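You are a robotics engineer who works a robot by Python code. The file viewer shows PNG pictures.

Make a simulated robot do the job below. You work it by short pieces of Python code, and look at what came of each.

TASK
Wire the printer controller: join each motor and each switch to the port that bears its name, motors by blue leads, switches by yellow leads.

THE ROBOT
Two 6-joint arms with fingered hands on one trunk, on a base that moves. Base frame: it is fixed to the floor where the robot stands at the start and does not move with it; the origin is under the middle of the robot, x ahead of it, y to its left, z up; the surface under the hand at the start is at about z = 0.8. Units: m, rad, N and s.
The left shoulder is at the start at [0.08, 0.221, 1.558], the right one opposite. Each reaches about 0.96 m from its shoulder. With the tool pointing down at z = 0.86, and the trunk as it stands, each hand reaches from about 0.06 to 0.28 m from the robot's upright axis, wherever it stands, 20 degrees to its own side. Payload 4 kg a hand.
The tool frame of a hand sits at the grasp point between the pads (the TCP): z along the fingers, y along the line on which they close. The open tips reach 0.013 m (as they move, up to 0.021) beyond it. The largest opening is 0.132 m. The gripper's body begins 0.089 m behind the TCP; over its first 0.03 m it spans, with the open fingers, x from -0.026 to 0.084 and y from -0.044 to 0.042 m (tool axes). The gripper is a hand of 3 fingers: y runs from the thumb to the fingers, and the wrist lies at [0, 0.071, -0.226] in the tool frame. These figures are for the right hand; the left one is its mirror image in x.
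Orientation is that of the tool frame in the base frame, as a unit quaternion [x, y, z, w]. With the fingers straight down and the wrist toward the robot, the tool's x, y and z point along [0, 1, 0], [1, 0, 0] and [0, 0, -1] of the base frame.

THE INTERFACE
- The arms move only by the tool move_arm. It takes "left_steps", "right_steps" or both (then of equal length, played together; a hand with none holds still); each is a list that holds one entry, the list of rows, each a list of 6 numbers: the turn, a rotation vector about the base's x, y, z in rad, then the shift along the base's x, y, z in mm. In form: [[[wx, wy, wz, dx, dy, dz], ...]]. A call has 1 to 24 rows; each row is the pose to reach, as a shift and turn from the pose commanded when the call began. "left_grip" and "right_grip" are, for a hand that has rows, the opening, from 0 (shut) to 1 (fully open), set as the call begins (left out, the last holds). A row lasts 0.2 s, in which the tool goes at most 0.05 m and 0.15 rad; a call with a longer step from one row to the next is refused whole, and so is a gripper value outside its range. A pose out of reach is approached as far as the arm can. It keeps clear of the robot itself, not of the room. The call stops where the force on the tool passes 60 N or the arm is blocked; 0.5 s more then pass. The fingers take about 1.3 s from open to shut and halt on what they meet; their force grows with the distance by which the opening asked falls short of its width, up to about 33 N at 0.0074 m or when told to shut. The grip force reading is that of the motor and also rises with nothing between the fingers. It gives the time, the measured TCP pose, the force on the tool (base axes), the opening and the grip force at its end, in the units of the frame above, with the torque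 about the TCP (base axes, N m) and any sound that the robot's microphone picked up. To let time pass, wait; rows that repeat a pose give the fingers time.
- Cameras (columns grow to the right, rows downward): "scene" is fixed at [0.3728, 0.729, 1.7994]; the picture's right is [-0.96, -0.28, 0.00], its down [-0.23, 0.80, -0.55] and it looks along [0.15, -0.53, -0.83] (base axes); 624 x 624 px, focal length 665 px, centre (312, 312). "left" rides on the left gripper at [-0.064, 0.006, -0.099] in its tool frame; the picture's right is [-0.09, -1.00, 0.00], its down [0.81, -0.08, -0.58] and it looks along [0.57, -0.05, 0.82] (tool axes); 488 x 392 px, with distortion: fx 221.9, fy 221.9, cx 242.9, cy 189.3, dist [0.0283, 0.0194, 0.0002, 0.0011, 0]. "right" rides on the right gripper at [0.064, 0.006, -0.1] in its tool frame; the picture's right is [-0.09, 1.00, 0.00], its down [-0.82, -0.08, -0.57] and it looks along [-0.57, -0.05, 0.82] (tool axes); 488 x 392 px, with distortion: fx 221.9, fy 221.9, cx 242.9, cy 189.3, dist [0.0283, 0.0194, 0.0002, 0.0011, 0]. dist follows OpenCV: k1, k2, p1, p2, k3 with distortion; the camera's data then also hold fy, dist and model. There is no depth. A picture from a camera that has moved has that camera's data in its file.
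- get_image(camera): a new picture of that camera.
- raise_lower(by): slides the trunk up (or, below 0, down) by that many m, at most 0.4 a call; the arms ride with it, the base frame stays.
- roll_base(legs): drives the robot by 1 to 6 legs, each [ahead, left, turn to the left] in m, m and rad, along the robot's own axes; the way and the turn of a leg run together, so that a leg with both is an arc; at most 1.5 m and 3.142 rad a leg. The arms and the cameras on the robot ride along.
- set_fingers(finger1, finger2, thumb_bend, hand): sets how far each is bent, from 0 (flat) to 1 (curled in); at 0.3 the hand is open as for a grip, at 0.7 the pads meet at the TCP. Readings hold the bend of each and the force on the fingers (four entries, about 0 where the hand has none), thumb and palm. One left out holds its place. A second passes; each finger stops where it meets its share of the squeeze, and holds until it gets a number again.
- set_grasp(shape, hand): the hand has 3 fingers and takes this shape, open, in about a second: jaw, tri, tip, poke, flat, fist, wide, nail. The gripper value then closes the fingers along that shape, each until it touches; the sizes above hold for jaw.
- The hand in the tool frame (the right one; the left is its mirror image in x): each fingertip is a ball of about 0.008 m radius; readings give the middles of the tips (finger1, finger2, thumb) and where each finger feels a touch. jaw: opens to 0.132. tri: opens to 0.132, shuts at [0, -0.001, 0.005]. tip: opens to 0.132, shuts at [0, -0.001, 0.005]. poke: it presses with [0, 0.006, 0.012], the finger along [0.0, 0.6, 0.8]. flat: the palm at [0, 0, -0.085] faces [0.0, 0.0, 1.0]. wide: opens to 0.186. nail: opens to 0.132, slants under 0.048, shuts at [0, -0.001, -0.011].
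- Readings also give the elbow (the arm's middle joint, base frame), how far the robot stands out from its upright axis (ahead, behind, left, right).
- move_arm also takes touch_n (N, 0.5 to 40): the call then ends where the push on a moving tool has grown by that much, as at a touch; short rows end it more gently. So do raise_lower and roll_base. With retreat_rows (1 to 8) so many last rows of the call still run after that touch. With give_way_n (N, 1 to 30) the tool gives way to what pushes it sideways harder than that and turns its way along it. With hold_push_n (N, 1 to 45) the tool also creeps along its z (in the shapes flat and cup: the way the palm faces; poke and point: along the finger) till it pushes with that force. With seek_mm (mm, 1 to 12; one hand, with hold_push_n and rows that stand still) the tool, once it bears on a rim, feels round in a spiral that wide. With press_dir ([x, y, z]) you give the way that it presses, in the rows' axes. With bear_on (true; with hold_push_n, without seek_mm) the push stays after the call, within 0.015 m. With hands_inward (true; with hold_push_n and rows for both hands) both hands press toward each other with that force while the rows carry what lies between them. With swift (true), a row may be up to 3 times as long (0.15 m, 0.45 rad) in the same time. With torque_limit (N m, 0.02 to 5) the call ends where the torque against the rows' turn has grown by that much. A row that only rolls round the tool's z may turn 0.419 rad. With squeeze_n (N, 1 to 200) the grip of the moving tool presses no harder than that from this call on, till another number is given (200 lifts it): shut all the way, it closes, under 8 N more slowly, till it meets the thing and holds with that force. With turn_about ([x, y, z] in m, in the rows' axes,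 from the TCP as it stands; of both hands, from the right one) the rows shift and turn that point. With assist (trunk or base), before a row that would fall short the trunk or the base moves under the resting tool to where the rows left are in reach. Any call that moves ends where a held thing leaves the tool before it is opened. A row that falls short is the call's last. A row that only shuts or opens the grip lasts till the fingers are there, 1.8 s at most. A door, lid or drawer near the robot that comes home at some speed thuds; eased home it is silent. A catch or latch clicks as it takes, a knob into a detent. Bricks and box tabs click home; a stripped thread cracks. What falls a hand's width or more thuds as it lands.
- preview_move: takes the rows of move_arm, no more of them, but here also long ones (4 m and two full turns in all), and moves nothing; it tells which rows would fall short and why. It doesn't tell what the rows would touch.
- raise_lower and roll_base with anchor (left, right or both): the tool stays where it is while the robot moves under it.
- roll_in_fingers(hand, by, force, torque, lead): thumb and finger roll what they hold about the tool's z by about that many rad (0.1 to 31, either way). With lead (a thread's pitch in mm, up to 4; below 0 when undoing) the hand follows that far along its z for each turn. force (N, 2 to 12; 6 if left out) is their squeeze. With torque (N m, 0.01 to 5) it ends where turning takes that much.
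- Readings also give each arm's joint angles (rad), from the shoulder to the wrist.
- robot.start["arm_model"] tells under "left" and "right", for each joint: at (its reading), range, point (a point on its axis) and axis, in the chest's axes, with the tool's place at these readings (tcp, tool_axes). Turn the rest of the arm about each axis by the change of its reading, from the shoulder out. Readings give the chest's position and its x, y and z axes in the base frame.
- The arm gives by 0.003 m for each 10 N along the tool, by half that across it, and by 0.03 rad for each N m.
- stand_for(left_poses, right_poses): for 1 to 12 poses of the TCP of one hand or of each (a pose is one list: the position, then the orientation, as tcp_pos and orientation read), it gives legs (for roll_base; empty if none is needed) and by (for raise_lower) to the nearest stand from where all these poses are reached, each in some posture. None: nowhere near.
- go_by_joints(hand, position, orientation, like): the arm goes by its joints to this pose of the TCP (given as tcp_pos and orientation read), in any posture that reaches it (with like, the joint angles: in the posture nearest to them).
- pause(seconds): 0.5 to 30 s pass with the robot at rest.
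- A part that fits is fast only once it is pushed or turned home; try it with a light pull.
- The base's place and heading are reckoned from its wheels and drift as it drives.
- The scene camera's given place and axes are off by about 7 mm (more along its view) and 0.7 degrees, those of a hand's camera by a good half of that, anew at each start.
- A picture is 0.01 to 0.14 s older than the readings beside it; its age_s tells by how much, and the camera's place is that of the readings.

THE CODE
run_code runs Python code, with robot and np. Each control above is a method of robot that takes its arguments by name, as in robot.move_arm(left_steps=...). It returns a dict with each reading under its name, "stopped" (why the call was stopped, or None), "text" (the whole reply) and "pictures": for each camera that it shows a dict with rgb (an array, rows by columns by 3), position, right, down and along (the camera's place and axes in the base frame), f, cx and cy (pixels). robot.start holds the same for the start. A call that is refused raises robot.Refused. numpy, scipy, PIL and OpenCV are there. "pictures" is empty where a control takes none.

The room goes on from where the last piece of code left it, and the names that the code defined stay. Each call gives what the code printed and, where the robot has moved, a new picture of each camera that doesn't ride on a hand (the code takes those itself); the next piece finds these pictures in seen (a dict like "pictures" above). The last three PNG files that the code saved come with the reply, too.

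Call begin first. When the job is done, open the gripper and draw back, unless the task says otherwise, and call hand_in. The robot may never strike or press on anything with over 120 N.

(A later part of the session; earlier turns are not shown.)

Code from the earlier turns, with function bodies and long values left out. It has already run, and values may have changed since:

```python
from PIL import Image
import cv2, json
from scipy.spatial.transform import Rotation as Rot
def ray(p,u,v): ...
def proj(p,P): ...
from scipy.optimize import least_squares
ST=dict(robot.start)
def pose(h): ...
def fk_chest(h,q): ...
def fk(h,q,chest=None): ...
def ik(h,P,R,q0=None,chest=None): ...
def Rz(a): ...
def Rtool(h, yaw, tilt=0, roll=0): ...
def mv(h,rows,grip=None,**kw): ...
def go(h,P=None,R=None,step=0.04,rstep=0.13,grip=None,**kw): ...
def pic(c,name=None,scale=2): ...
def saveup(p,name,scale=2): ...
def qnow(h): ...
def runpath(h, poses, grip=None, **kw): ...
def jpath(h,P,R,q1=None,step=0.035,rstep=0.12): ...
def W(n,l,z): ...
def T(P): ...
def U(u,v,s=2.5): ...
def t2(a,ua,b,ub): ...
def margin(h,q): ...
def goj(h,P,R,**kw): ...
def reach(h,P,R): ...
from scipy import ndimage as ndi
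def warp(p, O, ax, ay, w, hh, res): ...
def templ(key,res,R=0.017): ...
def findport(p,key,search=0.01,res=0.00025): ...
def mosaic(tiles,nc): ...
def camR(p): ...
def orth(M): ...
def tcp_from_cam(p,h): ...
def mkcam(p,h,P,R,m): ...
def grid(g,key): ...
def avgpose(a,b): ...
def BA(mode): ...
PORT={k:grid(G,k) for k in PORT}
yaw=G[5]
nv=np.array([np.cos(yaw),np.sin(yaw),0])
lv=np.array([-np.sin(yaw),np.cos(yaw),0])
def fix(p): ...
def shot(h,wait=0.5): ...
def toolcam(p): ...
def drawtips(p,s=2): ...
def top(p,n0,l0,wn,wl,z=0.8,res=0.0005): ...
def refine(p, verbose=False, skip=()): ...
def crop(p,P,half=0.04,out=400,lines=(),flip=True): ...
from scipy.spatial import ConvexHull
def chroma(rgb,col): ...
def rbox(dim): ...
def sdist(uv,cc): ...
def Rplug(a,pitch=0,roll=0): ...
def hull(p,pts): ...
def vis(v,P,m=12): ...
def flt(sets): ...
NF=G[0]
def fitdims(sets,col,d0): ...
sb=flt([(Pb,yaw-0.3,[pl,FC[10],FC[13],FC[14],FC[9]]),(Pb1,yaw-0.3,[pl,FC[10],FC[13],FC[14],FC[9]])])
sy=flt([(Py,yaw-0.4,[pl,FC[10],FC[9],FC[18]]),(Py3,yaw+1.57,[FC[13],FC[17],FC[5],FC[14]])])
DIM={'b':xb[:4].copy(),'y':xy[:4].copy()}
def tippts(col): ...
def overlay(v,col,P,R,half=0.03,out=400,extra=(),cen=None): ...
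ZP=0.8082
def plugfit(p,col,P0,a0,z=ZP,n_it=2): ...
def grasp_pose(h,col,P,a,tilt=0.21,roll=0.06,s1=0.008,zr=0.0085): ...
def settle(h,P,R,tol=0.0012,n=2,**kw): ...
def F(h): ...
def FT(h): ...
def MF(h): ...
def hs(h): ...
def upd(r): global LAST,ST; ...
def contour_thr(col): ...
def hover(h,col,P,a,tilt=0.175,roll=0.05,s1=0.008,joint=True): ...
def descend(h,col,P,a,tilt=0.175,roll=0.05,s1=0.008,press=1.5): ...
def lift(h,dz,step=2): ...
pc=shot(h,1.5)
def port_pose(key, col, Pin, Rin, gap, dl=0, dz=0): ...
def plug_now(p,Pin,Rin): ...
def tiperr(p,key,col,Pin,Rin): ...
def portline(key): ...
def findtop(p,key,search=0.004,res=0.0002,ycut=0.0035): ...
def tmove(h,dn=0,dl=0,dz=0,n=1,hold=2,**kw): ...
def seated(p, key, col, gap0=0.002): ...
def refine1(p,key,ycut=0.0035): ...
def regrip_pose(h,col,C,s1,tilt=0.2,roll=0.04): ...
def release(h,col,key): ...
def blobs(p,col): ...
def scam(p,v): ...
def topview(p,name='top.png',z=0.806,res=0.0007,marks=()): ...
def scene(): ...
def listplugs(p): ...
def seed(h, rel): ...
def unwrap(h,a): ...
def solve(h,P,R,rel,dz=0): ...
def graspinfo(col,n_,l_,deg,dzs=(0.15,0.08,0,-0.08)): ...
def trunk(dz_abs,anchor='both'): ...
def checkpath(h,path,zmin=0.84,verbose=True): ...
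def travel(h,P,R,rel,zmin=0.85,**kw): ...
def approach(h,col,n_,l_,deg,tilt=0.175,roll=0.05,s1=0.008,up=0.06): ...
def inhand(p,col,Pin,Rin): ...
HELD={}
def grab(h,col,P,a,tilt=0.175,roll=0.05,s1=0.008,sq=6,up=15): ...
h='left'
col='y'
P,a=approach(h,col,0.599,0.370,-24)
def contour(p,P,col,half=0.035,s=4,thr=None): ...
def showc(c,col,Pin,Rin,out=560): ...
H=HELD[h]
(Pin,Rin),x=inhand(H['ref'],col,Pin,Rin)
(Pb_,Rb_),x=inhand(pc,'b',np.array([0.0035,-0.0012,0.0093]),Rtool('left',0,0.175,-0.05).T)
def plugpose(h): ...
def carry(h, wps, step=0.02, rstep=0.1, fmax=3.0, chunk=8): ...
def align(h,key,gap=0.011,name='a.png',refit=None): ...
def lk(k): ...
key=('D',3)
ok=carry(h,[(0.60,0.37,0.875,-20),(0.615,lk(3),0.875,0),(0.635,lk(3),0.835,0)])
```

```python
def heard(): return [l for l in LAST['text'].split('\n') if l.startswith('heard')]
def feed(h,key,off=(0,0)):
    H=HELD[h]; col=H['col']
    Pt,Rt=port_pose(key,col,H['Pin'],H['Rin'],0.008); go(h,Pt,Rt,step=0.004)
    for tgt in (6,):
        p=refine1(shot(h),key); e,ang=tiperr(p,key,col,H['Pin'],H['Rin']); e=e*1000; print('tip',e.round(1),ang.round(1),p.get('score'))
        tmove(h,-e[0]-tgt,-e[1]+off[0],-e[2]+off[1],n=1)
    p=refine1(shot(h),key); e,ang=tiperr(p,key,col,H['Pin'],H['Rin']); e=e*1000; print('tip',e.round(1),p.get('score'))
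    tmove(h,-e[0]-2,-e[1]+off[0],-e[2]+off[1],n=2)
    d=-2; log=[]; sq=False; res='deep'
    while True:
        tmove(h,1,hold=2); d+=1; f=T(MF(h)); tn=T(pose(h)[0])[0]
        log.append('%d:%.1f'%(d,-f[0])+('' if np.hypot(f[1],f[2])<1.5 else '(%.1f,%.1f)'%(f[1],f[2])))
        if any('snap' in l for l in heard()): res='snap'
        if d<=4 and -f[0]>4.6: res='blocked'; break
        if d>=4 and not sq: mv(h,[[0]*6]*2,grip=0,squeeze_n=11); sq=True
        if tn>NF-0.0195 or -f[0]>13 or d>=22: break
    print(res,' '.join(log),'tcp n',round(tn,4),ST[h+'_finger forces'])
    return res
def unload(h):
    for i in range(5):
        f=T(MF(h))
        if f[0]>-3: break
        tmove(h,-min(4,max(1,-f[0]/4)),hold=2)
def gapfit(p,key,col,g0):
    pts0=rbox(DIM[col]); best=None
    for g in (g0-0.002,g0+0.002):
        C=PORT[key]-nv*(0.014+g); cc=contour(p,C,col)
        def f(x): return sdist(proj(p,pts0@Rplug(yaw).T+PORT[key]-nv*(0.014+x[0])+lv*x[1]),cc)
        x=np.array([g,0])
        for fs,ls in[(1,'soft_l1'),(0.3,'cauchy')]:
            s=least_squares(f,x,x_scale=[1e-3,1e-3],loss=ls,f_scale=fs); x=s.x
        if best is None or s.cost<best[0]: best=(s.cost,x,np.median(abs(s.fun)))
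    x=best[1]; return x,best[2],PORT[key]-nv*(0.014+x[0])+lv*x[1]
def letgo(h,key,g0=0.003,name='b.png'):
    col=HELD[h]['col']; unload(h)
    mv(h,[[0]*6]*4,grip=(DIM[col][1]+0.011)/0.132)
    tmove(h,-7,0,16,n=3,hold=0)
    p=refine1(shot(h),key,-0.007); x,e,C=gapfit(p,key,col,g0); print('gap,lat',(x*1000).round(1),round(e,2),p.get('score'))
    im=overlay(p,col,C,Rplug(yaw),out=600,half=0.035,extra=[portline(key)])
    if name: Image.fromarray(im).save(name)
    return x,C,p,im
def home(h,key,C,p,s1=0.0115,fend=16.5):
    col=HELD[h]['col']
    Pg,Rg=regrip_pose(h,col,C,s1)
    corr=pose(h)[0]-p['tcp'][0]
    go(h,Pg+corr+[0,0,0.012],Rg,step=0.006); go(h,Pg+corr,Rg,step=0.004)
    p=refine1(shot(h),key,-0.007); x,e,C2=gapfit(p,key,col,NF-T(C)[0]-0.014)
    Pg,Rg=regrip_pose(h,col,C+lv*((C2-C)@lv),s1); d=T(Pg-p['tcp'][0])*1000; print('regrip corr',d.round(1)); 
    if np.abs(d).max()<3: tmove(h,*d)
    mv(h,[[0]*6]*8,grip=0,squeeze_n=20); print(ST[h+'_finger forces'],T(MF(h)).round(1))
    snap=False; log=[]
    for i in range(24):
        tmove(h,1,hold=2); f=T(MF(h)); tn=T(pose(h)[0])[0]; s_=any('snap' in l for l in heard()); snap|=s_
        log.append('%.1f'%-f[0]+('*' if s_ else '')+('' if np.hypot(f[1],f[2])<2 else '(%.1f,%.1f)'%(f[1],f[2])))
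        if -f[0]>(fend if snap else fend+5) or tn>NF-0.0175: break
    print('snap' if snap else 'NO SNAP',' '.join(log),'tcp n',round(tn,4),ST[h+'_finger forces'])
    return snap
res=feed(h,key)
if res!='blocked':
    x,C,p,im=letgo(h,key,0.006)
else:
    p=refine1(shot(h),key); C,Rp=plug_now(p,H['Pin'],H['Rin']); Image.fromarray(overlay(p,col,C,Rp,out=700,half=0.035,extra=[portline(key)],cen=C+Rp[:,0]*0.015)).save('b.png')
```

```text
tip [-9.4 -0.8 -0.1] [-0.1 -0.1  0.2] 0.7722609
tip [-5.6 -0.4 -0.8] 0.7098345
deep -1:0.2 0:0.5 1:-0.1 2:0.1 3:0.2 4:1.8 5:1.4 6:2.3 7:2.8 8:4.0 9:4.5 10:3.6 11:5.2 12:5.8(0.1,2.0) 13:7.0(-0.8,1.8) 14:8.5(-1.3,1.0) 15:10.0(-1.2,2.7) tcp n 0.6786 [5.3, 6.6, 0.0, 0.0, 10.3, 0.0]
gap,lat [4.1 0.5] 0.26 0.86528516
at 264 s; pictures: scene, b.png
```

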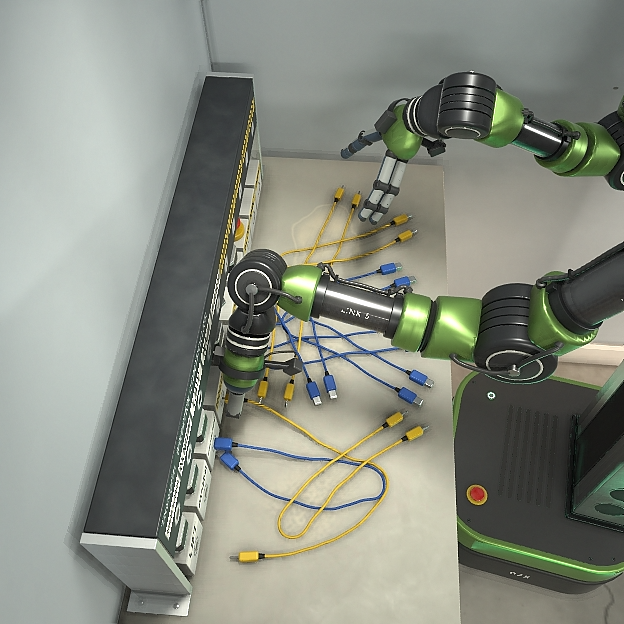

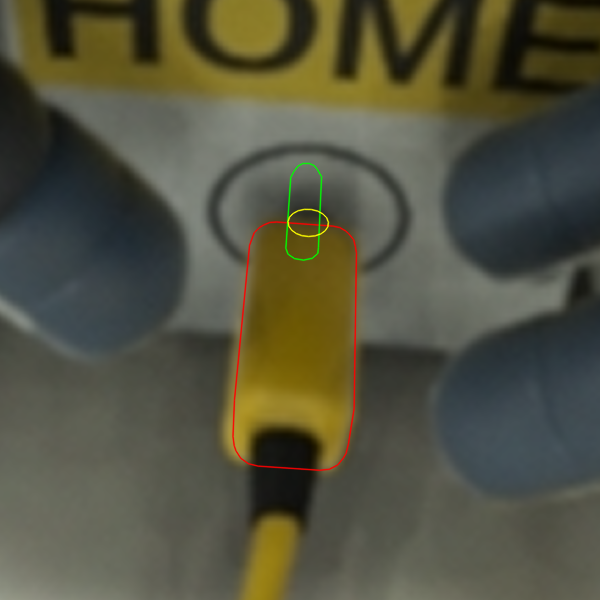

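```python
snap=home(h,key,C,p)
x,C,p,im=letgo(h,key,0.001)
DONE={('D',2):True,('D',3):snap}
def park(h):
    P=T(pose(h)[0]); 
    if P[0]>0.62: go(h,W(0.61,P[1],max(P[2]+0.03,0.88)),step=0.02)
    if pose(h)[0][2]<0.93: go(h,pose(h)[0]*[1,1,0]+[0,0,0.95],step=0.03)
    if h=='left': travel(h,W(0.42,0.50,1.08),Rtool('left',yaw,0.5),0)
    else: travel(h,W(0.48,-0.25,1.10),Rtool('right',yaw+0.3,0.7),0.3)
park('left'); park('right')
sc=scene(); topview(sc); listplugs(sc)
```

```text
regrip corr [-0.5  1.2 -1.6]
[5.8, 6.1, 0.0, 0.0, 11.6, 0.1] [-0.3 -0.3 -0. ]
>>> heard: snap
snap 0.3 2.6 5.1 7.1 8.7 9.1 11.4 9.2 8.8* 9.3 9.7 12.1 14.5 17.5 tcp n 0.6758 [13.6, 10.2, 0.0, 0.0, 18.3, 0.0]
gap,lat [-0.6 -0.2] 0.22 0.7140861
b [[0.434, -0.123], [0.408, -0.093], [0.401, 0.005], [0.389, 0.04], [0.38, 0.102], [0.527, 0.124], [0.554, 0.139], [0.398, 0.136], [0.687, 0.245], [0.673, 0.272]]
y [[0.537, -0.306], [0.502, -0.292], [0.412, -0.246], [0.403, -0.205], [0.637, 0.145], [0.593, 0.146], [0.688, 0.166], [0.418, 0.18], [0.387, 0.202], [0.55, 0.375], [0.639, 0.426]]
at 292 s; pictures: scene, b.png, top.png
```

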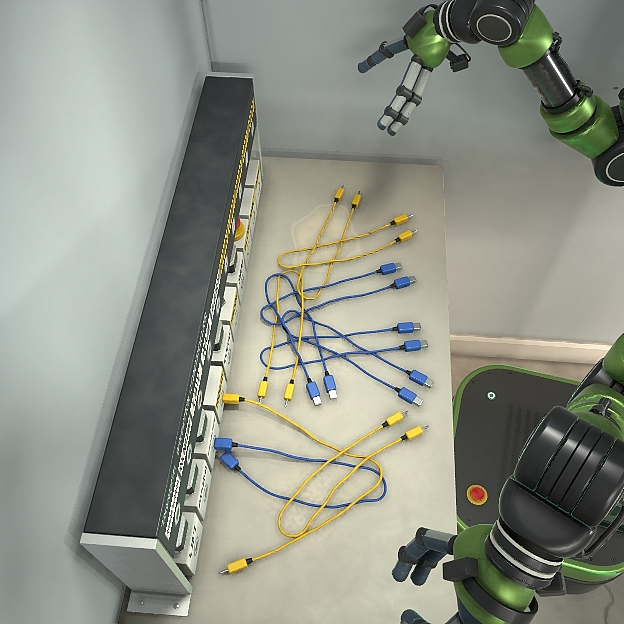

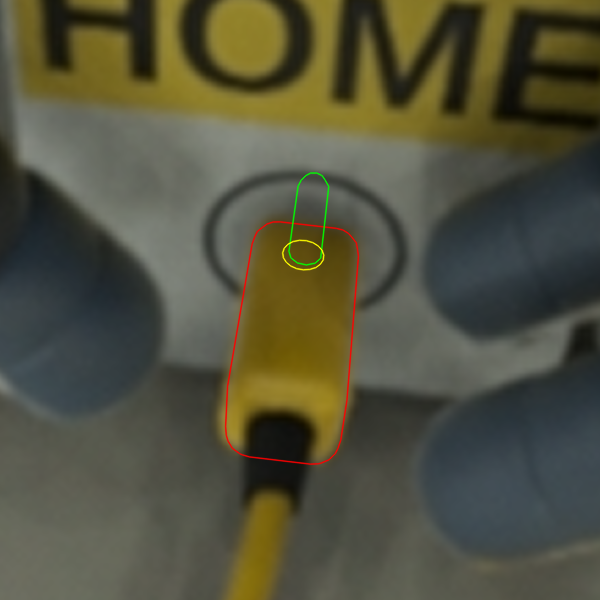

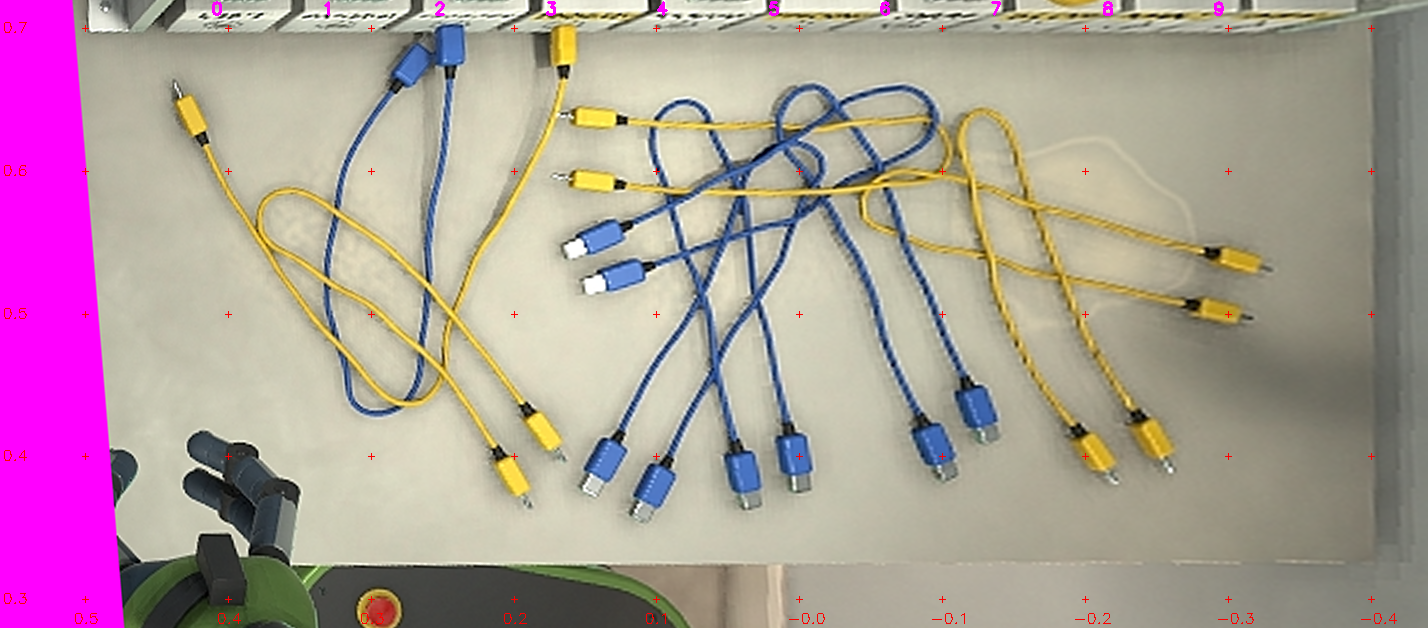

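```python
trunk(0.15)
h='right';col='y'
go(h,W(0.45,-0.2,1.0),Rtool('right',yaw,0.5))
a=yaw+np.radians(-150); Pg,Rg=grasp_pose(h,col,W(0.403,-0.205,ZP),a,0.175,0.05)
q1,ok,m=solve(h,Pg+[0,0,0.12],Rg,unwrap(h,a)); print(q1,ok,m)
q1,ok,m=solve(h,Pg+[0,0,0.06],Rg,unwrap(h,a)); print(q1,ok,m)
path,_=jpath(h,Pg+[0,0,0.06],Rg,q1); print(np.array([T(p) for p,r in path])[::2])
q0=qnow(h)
for s in np.linspace(0,1,6): print([T(x).round(2) for x in fk(h,q0+(q1-q0)*s)[2][3:]])
```

```text
[-0.1864  0.1508  0.      1.4317  0.5266 -2.0071  1.2367] False 7.149836278586008e-14
[-0.1849  0.1879  0.      1.2078  0.4928 -1.8527  1.1368] True 0.15444858949548057
[[ 0.4559 -0.1936  0.9951]
 [ 0.4659 -0.1875  0.9798]
 [ 0.4743 -0.1852  0.9656]
 [ 0.4806 -0.1861  0.9521]
 [ 0.4841 -0.1896  0.9387]
 [ 0.4842 -0.1948  0.9253]
 [ 0.4805 -0.2004  0.9121]
 [ 0.473  -0.2055  0.8998]
 [ 0.4619 -0.209   0.889 ]
 [ 0.4478 -0.2102  0.8807]
 [ 0.4314 -0.2085  0.876 ]
 [ 0.4138 -0.204   0.8757]]
[array([ 0.01, -0.24,  1.18]), array([ 0.12, -0.2 ,  1.16]), array([ 0.34, -0.13,  1.2 ]), array([ 0.37, -0.17,  1.15])]
[array([ 0.04, -0.23,  1.18]), array([ 0.15, -0.2 ,  1.16]), array([ 0.37, -0.14,  1.18]), array([ 0.38, -0.18,  1.12])]
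[array([ 0.07, -0.23,  1.18]), array([ 0.17, -0.2 ,  1.15]), array([ 0.4 , -0.16,  1.16]), array([ 0.4 , -0.18,  1.09])]
[array([ 0.09, -0.22,  1.19]), array([ 0.2 , -0.21,  1.14]), array([ 0.43, -0.18,  1.14]), array([ 0.42, -0.19,  1.07])]
[array([ 0.12, -0.23,  1.19]), array([ 0.22, -0.22,  1.14]), array([ 0.45, -0.21,  1.12]), array([ 0.43, -0.19,  1.05])]
[array([ 0.14, -0.23,  1.2 ]), array([ 0.24, -0.23,  1.14]), array([ 0.47, -0.23,  1.1 ]), array([ 0.44, -0.2 ,  1.05])]
at 296 s; pictures: scene
```

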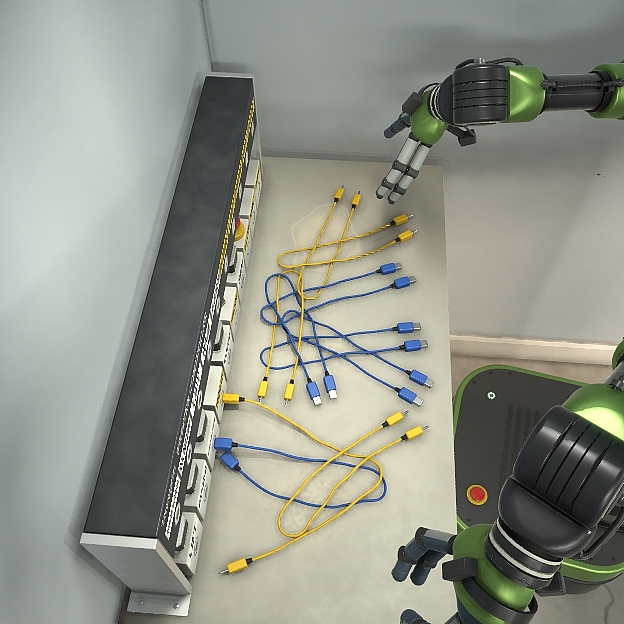

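```python
P,a=approach(h,col,0.403,-0.205,-150)
grab(h,col,P,a)
```

```text
plug [ 0.4034 -0.2053  0.8082] -143.6 0.12
plug [ 0.4035 -0.2043  0.8082] -143.96260709154598 0.20450954798948828
down: z-err -0.7 [1.4, 0.0, 0.0, 0.0, 2.5, 0.0] [[0.0153, 0.017, 0.0143], None, [0.0047, -0.0205, 0.0147]]
Pin [-6.2889  0.5598  9.296 ] off [1.1938 1.817  0.233 ] -0.3 0.17
Pin [-5.0505 -0.9872  9.988 ] [0.2, 0.0, 0.0, 0.0, 3.9, 0.0]
right tcp [ 0.4096 -0.2024  0.8307] w 0.0065 ff [2.6, 3.1, 0.0, 0.0, 5.5, 0.0] F [-0.0351 -0.0238 -0.02  ] tips [[0.0117, 0.0131, 0.0047], [-0.0127, 0.0118, 0.006], [-0.0001, -0.0128, 0.0035]] bend [0.67, 0.67, 0.68] touch [[0.0072, 0.0087, 0.0057], [-0.0098, 0.0063, 0.0061], [-0.0013, -0.0058, 0.0051]] sound []
moved in hand [ 1.0447  0.0998 -9.052   0.1986]
at 316 s; pictures: scene, a.png, b.png
```

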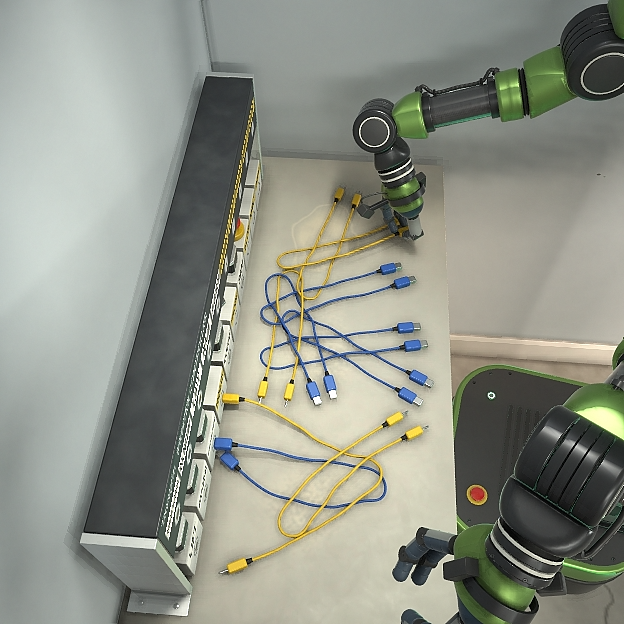

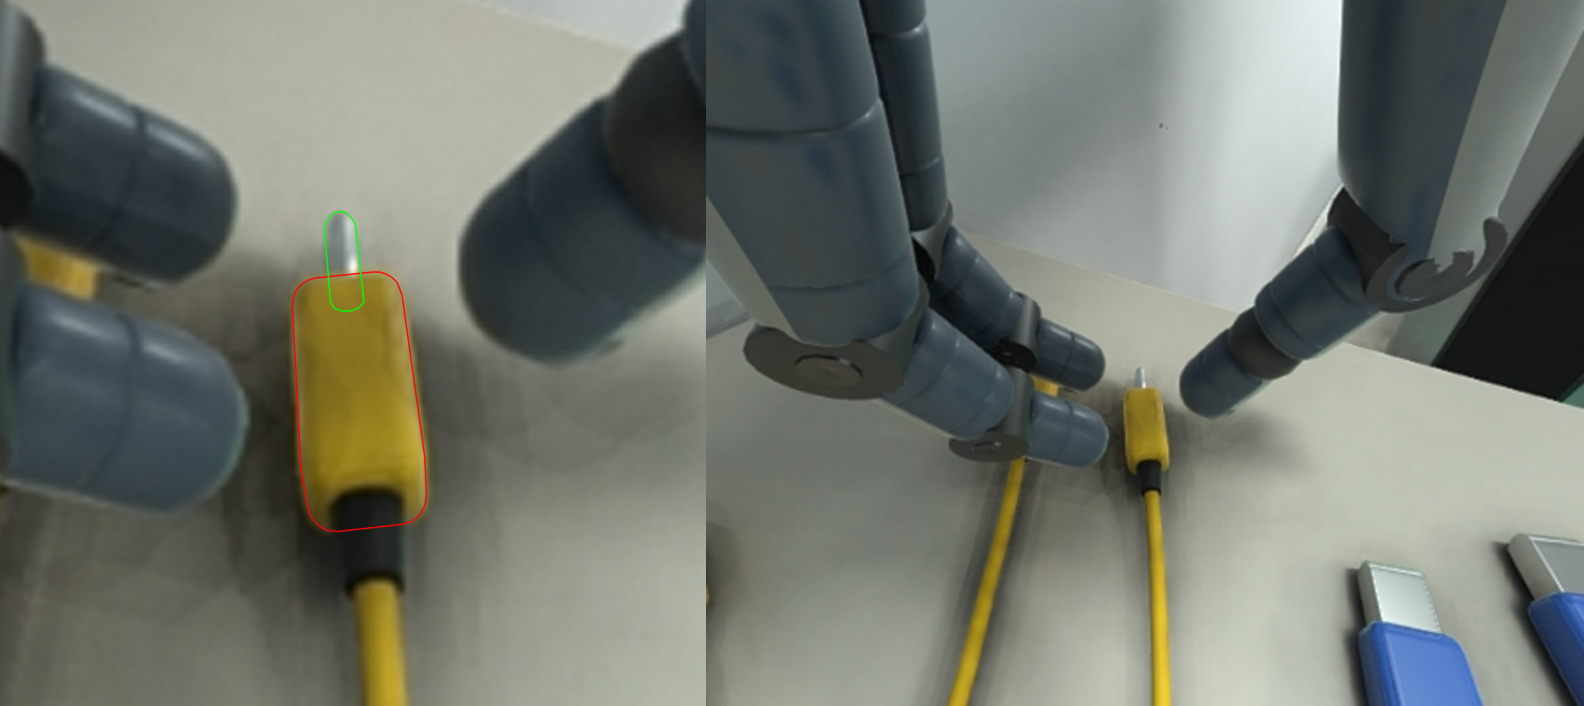

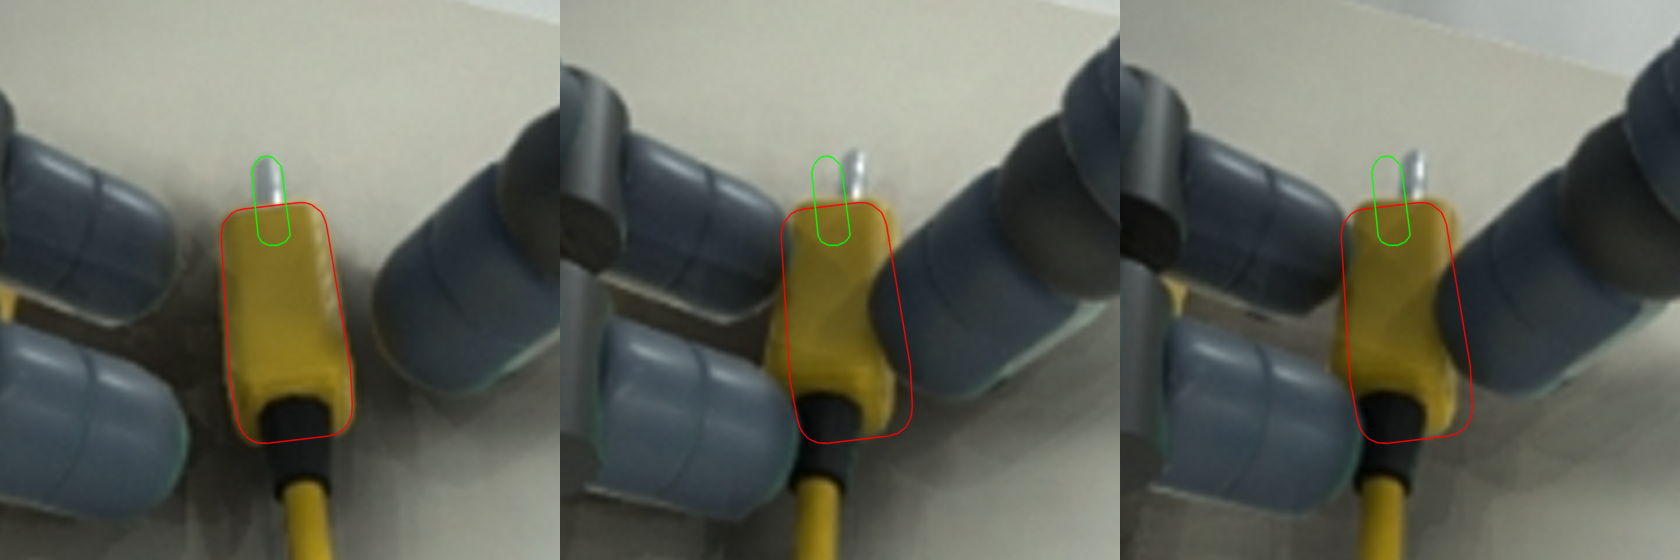

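```python
def putdown(h,dz_first=None):
    H=HELD[h]; C,Rp=plugpose(h); d=(C[2]-ZP)*1000-2
    if d>0: lift(h,-d,step=3) if False else mv(h,[[0,0,0,0,0,-d*i/int(d/3+1)] for i in range(1,int(d/3+1)+1)])
    for i in range(8):
        mv(h,[[0,0,0,0,0,-0.8]]*3)
        if MF(h)[2]>0.9: break
    C,Rp=plugpose(h)
    mv(h,[[0]*6]*4,grip=(DIM[H['col']][1]+0.007)/0.132); lift(h,20,5)
    return C,np.arctan2(Rp[1,0],Rp[0,0])
C,a=putdown(h)
S1=0.0048
P,a,p=hover(h,col,C,a,s1=S1)
grab(h,col,P,a,s1=S1)
```

```text
plug [ 0.4045 -0.207   0.8082] -154.27628137758688 0.1381104314219641
down: z-err 0.2 [2.5, 0.1, 0.1, 0.1, 1.9, 0.0] [[0.0162, 0.0166, 0.0139], None, [0.0042, -0.0194, 0.0142]]
Pin [-3.1369 -0.3549  9.0788] off [ 1.2661  0.8564 -0.1469] 0.2 0.14
Pin [-1.5895 -0.5415  8.8655] [2.2, 0.1, 0.0, 0.0, 1.9, 0.0]
right tcp [ 0.408  -0.207   0.8304] w 0.009 ff [1.7, 3.3, 0.0, 0.0, 4.9, 0.0] F [-0.0887  0.068  -0.03  ] tips [[0.0114, 0.0143, 0.005], [-0.0122, 0.0115, 0.0049], [0.0002, -0.0129, 0.0031]] bend [0.66, 0.68, 0.67] touch [[0.0109, 0.0082, 0.0056], [-0.0111, 0.0064, 0.0067], [-0.0014, -0.0059, 0.005]] sound []
moved in hand [-0.0582 -0.2771 -5.2923  0.2595]
at 337 s; pictures: scene, b.png
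```

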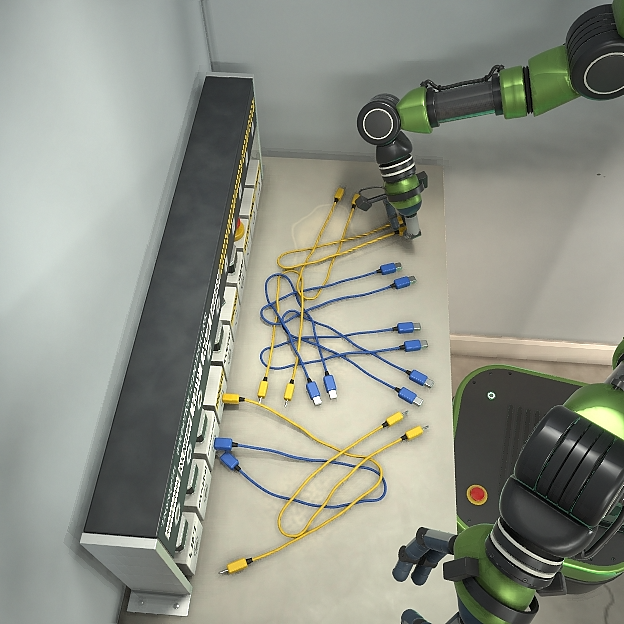

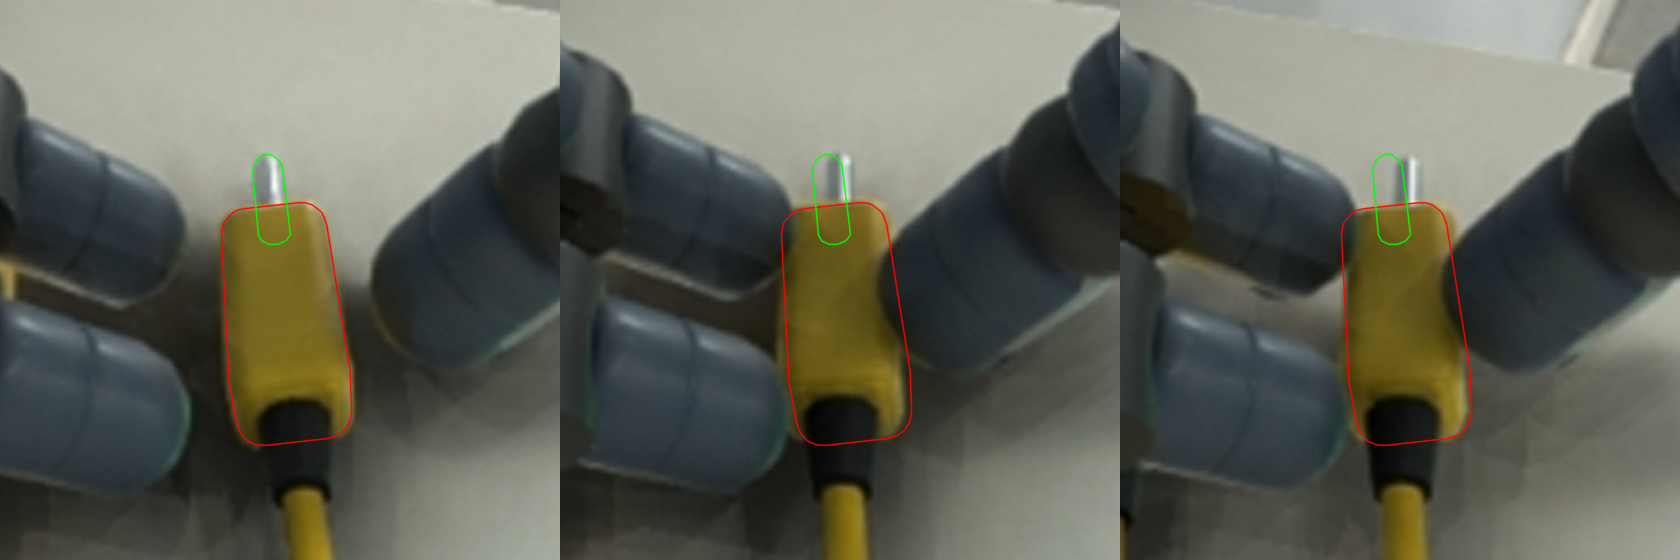

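```python
def adopt(h):
    H=HELD[h]; (H['Pin'],H['Rin']),x=inhand(H['ref'],H['col'],H['Pin'],H['Rin'])
adopt(h)
def carry_j(h,n_,l_,z_,deg,pitch=0,roll=0,fmax=3.0,chunk=8):
    H=HELD[h]; R=Rplug(yaw+np.radians(deg),np.radians(pitch),np.radians(roll))@H['Rin'].T; P=W(n_,l_,z_)-R@H['Pin']
    q1,ok,m=solve(h,P,R,np.radians(deg)); assert ok,('no ik',q1)
    path,_=jpath(h,P,R,q1,step=0.02,rstep=0.1); PP=np.array([T(p) for p,r in path])
    assert PP[:,2].min()>min(pose(h)[0][2],P[2])-0.012 and PP[:,0].max()<0.66 and PP[:,1].min()>-0.32,(PP.min(0),PP.max(0))
    fm=0
    for k in range(0,len(path),chunk):
        r=runpath(h,path[k:k+chunk]); f=np.linalg.norm(F(h))
        if f>2: upd(robot.pause(seconds=0.6)); f=np.linalg.norm(MF(h))
        fm=max(fm,f)
        if r['stopped'] or 'out of reach' in r['text'] or f>fmax or sum(ST[h+'_finger forces'])<3:
            print('carry halted at',T(pose(h)[0]),T(F(h)),ST[h+'_finger forces']); return False
    H['rel']=np.radians(deg); print('carried; margin %.2f, max force %.1f'%(m,fm)); return True
def feas(h,n_,l_,z_,deg,pitch=0,roll=0,dz=0):
    H=HELD[h]; R=Rplug(yaw+np.radians(deg),np.radians(pitch),np.radians(roll))@H['Rin'].T; P=W(n_,l_,z_)-R@H['Pin']
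    q1,ok,m=solve(h,P,R,np.radians(deg),dz); return round(m,2) if ok else None
def scrop(name,box=(200,130,470,620),s=2.4,p=None):
    p=p or pic('scene'); im=Image.fromarray(p['rgb']).crop(box).rotate(-90,expand=True); im=im.resize((int(im.width*s),int(im.height*s)),Image.LANCZOS)
    if name: im.save(name)
    return np.array(im)
for z_ in(0.95,1.05):
  for pitch,roll in[(0,0),(0,20),(0,-20),(20,0),(-20,0),(20,20)]: print(z_,pitch,roll,[feas(h,0.47,-0.2,z_,d,pitch,roll) for d in(-150,-120,-90,-60,-30,0)])
```

```text
0.95 0 0 [None, None, None, None, np.float64(0.1), np.float64(0.41)]
0.95 0 20 [np.float64(0.09), np.float64(0.0), np.float64(0.01), np.float64(0.12), np.float64(0.32), np.float64(0.51)]
0.95 0 -20 [None, None, None, None, None, np.float64(0.29)]
0.95 20 0 [np.float64(0.1), None, None, None, None, np.float64(0.2)]
0.95 -20 0 [None, None, None, None, np.float64(0.23), np.float64(0.69)]
0.95 20 20 [np.float64(0.33), np.float64(0.15), np.float64(0.03), np.float64(0.01), np.float64(0.09), np.float64(0.23)]
1.05 0 0 [None, None, None, None, None, np.float64(0.19)]
1.05 0 20 [None, None, None, None, np.float64(0.04), np.float64(0.23)]
1.05 0 -20 [None, None, None, None, None, np.float64(0.14)]
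1.05 20 0 [None, None, None, None, None, None]
1.05 -20 0 [None, None, None, None, np.float64(0.04), np.float64(0.48)]
1.05 20 20 [np.float64(0.06), None, None, None, None, None]
at 337 s; pictures: none, as the robot has not moved
```

```python
ok=carry(h,[(0.42,-0.205,0.87,-155,0,0),(0.45,-0.2,0.97,-150,15,30)])
i1=scrop(None)
if ok: ok=carry(h,[(0.49,-0.2,1.04,-90,0,48)])
i2=scrop(None)
Image.fromarray(np.vstack([i1,i2])).save('a.png')
```

```text
carried; joint margin 0.16, max force 0.8
carried; joint margin 0.18, max force 0.5
at 343 s; pictures: scene, a.png
```

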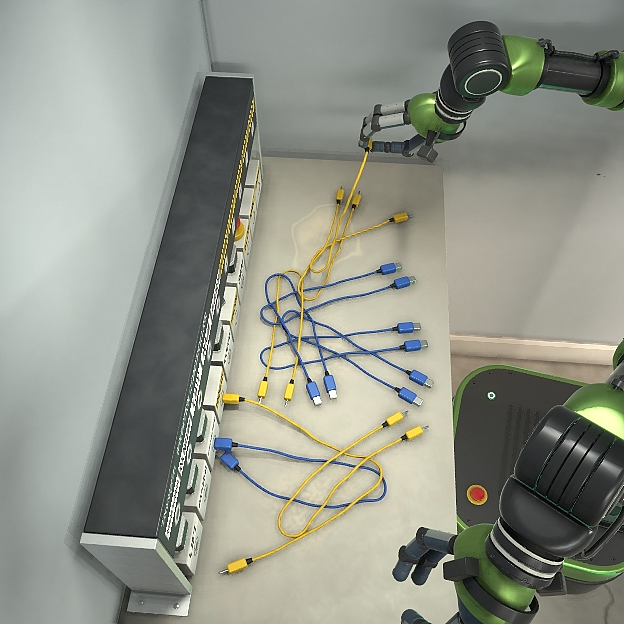

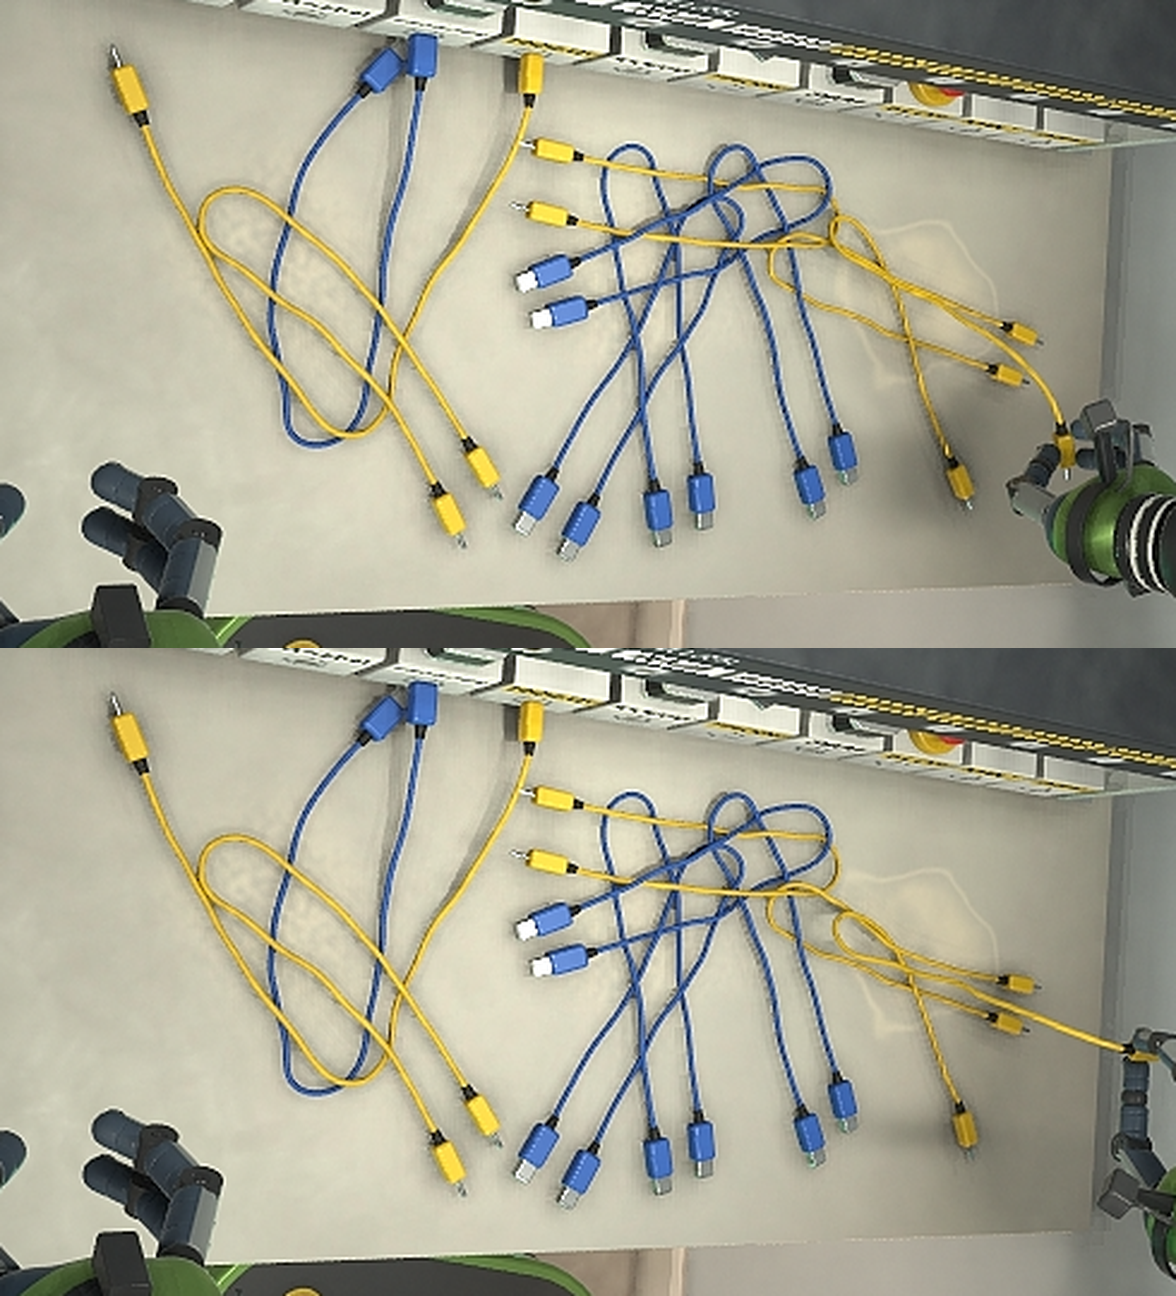

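```python
ok=carry(h,[(0.54,-0.19,1.02,-30,0,22),(0.58,-0.19,0.98,0,0,0)])
i1=scrop(None)
if ok: ok=carry(h,[(0.60,lk(8),0.90,0)])
trunk(-0.05)
if ok: ok=carry(h,[(0.635,lk(8),0.84,0)])
key=('D',8)
if ok: p=align(h,key,name='b.png')
i2=scrop(None)
Image.fromarray(np.vstack([i1,i2])).save('a.png')
```

```text
carried; joint margin 0.16, max force 1.5
carried; joint margin 0.49, max force 1.1
carried; joint margin 0.27, max force 0.6
in-hand fit [-0.55 -0.05 -0.34  0.31] at pick [-0.   -0.   -0.    0.26]
tip [-11.9977  -1.0128  -1.1079] [-0.6655  0.0588 -0.4209] 0.77230704 [-0.0002  0.0002 -0.0001]
at 357 s; pictures: scene, b.png, a.png
```

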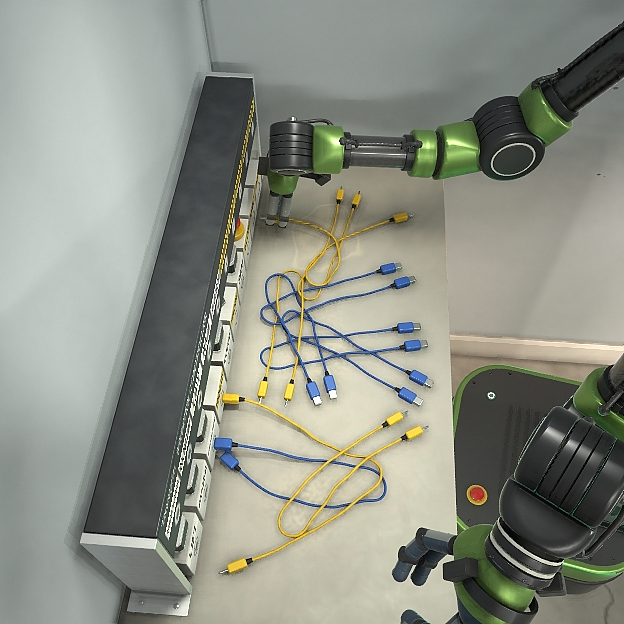

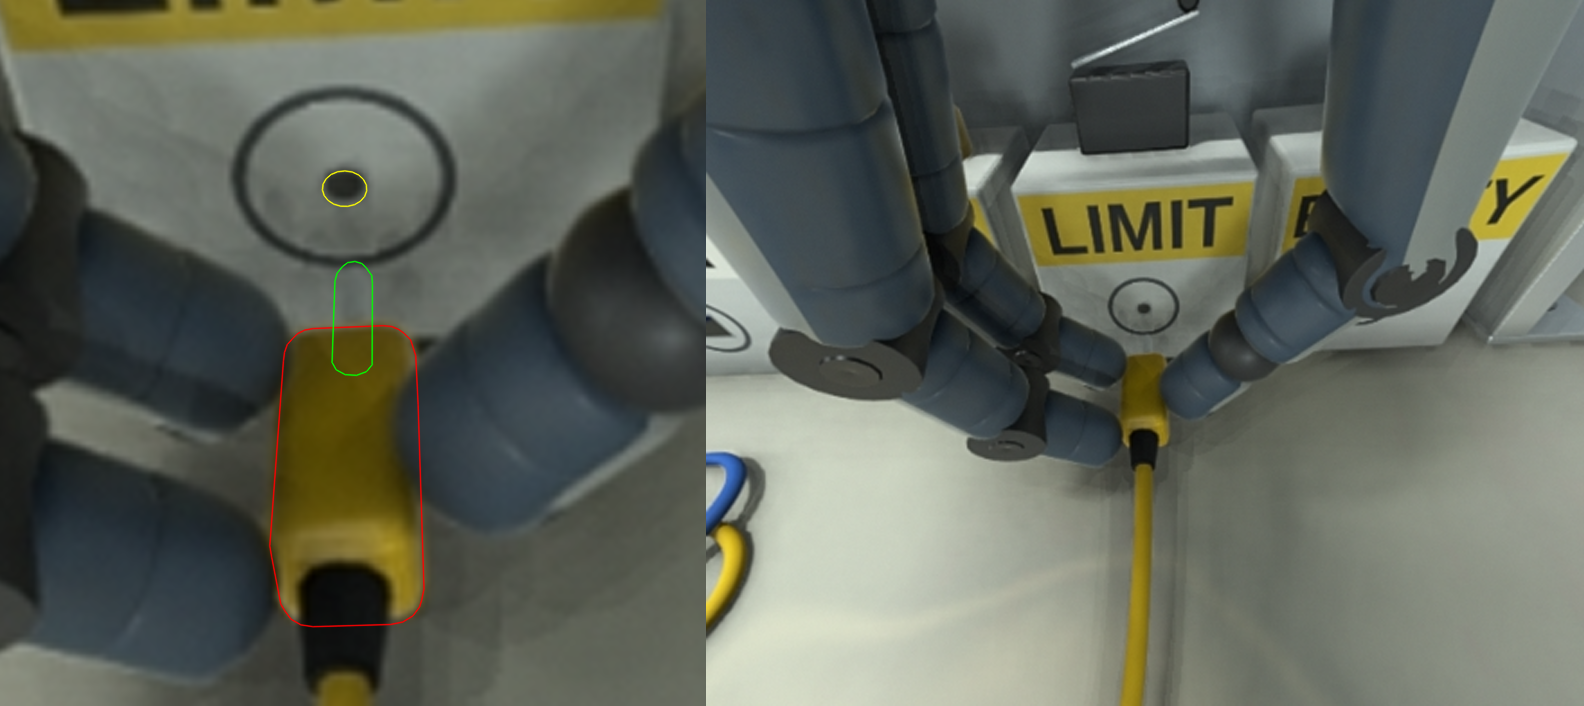

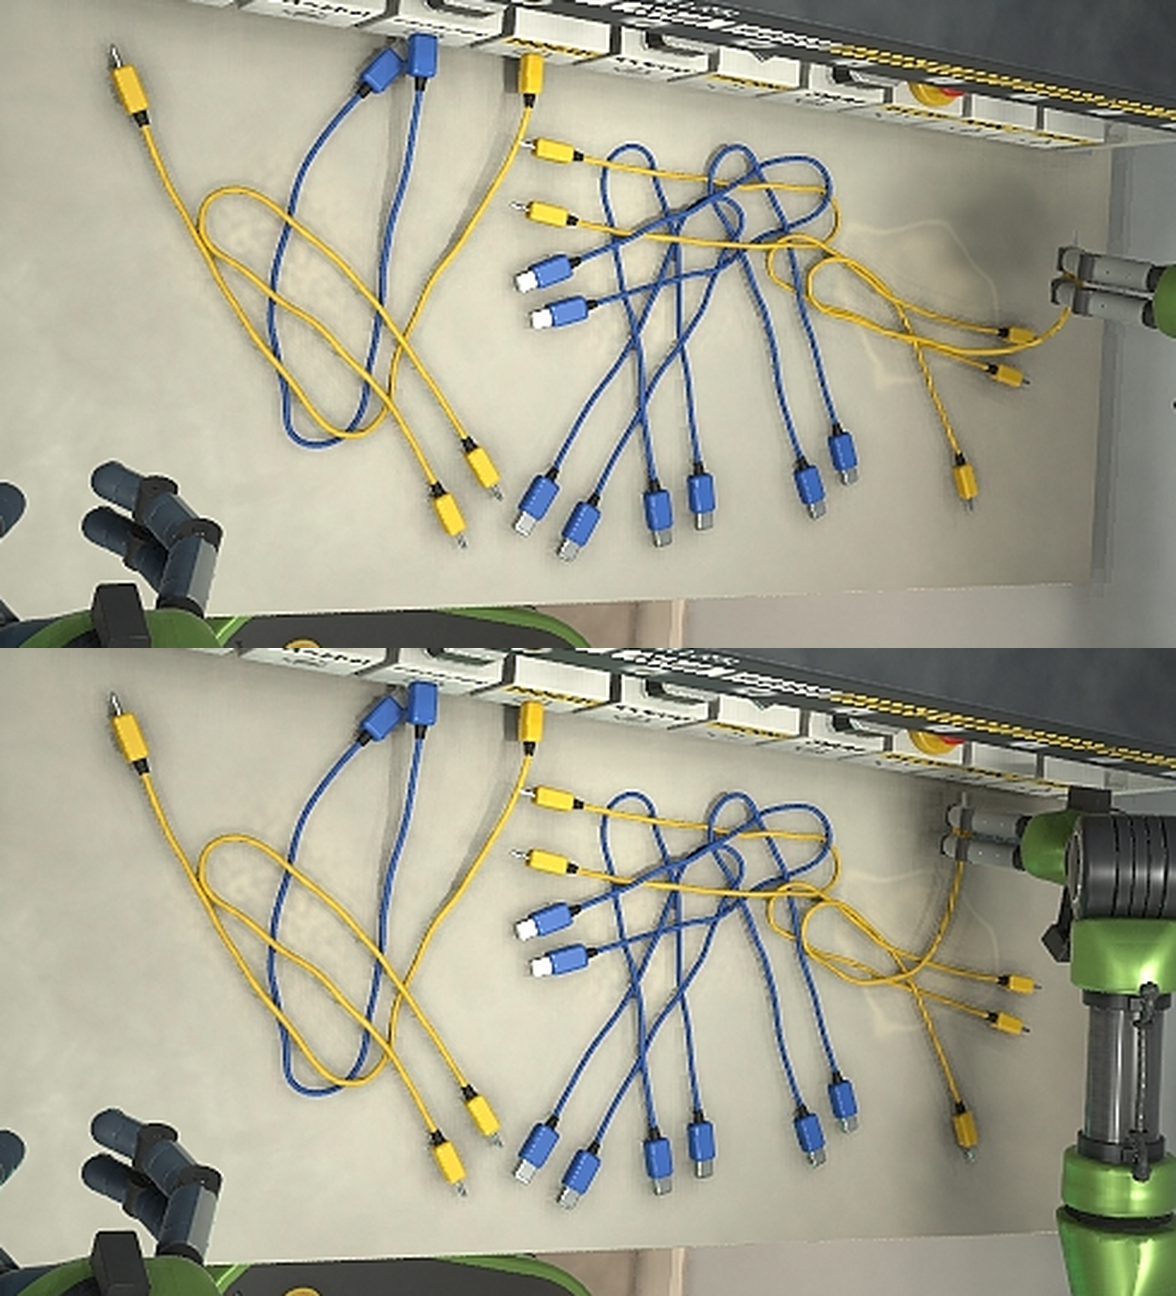

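```python
def plugin(h,key,off=(0,0)):
    H=HELD[h]; col=H['col']
    res=feed(h,key,off)
    if res=='blocked':
        p=refine1(shot(h),key,-0.006); C,Rp=plug_now(p,H['Pin'],H['Rin']); Image.fromarray(overlay(p,col,C,Rp,out=700,half=0.035,extra=[portline(key)],cen=C+Rp[:,0]*0.015)).save('b.png')
        tmove(h,-10,n=3); return False
    x,C,p,im1=letgo(h,key,0.005,None)
    if not(-0.002<x[0]<0.0085 and abs(x[1])<0.003):
        Image.fromarray(im1).save('b.png'); print('check by eye'); return False
    snap=home(h,key,C,p) or res=='snap'
    x,C,p,im2=letgo(h,key,0.001,None)
    Image.fromarray(np.hstack([im1,im2])).save('b.png')
    DONE[key]=snap; return snap
if plugin(h,key):
    go(h,W(0.60,lk(8),0.92),step=0.02); trunk(0.08); park(h)
    sc=scene(); topview(sc); listplugs(sc)
```

```text
tip [-9.   0.9  0.1] [-0.1 -0.3  0.1] 0.73746693
tip [-4.9 -0.1 -0.1] 0.6615785
deep -1:-0.3 0:0.4 1:1.0 2:1.2 3:2.0 4:2.5 5:3.7 6:3.3 7:3.0 8:4.5(0.4,1.7) 9:5.0(0.5,1.5) 10:6.7(0.1,1.8) 11:8.4(0.7,1.6) 12:8.8(-0.3,1.9) 13:9.7(0.4,2.0) 14:10.1(0.1,2.7) 15:11.4(0.1,2.6) tcp n 0.68 [4.4, 7.5, 0.0, 0.0, 11.3, 0.0]
gap,lat [4.  0.3] 0.21 0.85183895
regrip corr [ 1.3 -1.5 -0.2]
[9.0, 8.7, 0.0, 0.0, 21.1, 0.0] [-0.1 -1.6 -0. ]
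>>> heard: snap
snap 2.7(-2.1,0.1) 3.0(-2.6,0.1) 7.2 9.9(-2.2,1.3) 12.4(-2.7,0.8) 12.6(-2.3,1.4) 14.0(-3.0,1.5) 12.4*(-2.9,1.2) 13.2(-2.6,2.0) 15.7(-3.0,1.5) 16.1(-3.0,1.5) 18.7(-2.8,2.4) tcp n 0.6746 [11.4, 10.1, 0.0, 0.1, 23.6, 0.1]
gap,lat [-0.3  0.7] 0.21 0.7477623
b [[0.434, -0.122], [0.408, -0.093], [0.401, 0.005], [0.389, 0.04], [0.38, 0.102], [0.527, 0.124], [0.554, 0.139], [0.398, 0.136], [0.687, 0.245], [0.673, 0.272]]
y [[0.536, -0.303], [0.502, -0.292], [0.413, -0.251], [0.688, -0.229], [0.594, -0.071], [0.637, 0.145], [0.593, 0.146], [0.688, 0.166], [0.418, 0.18], [0.387, 0.202], [0.55, 0.375], [0.639, 0.426]]
at 407 s; pictures: scene, b.png, top.png
```

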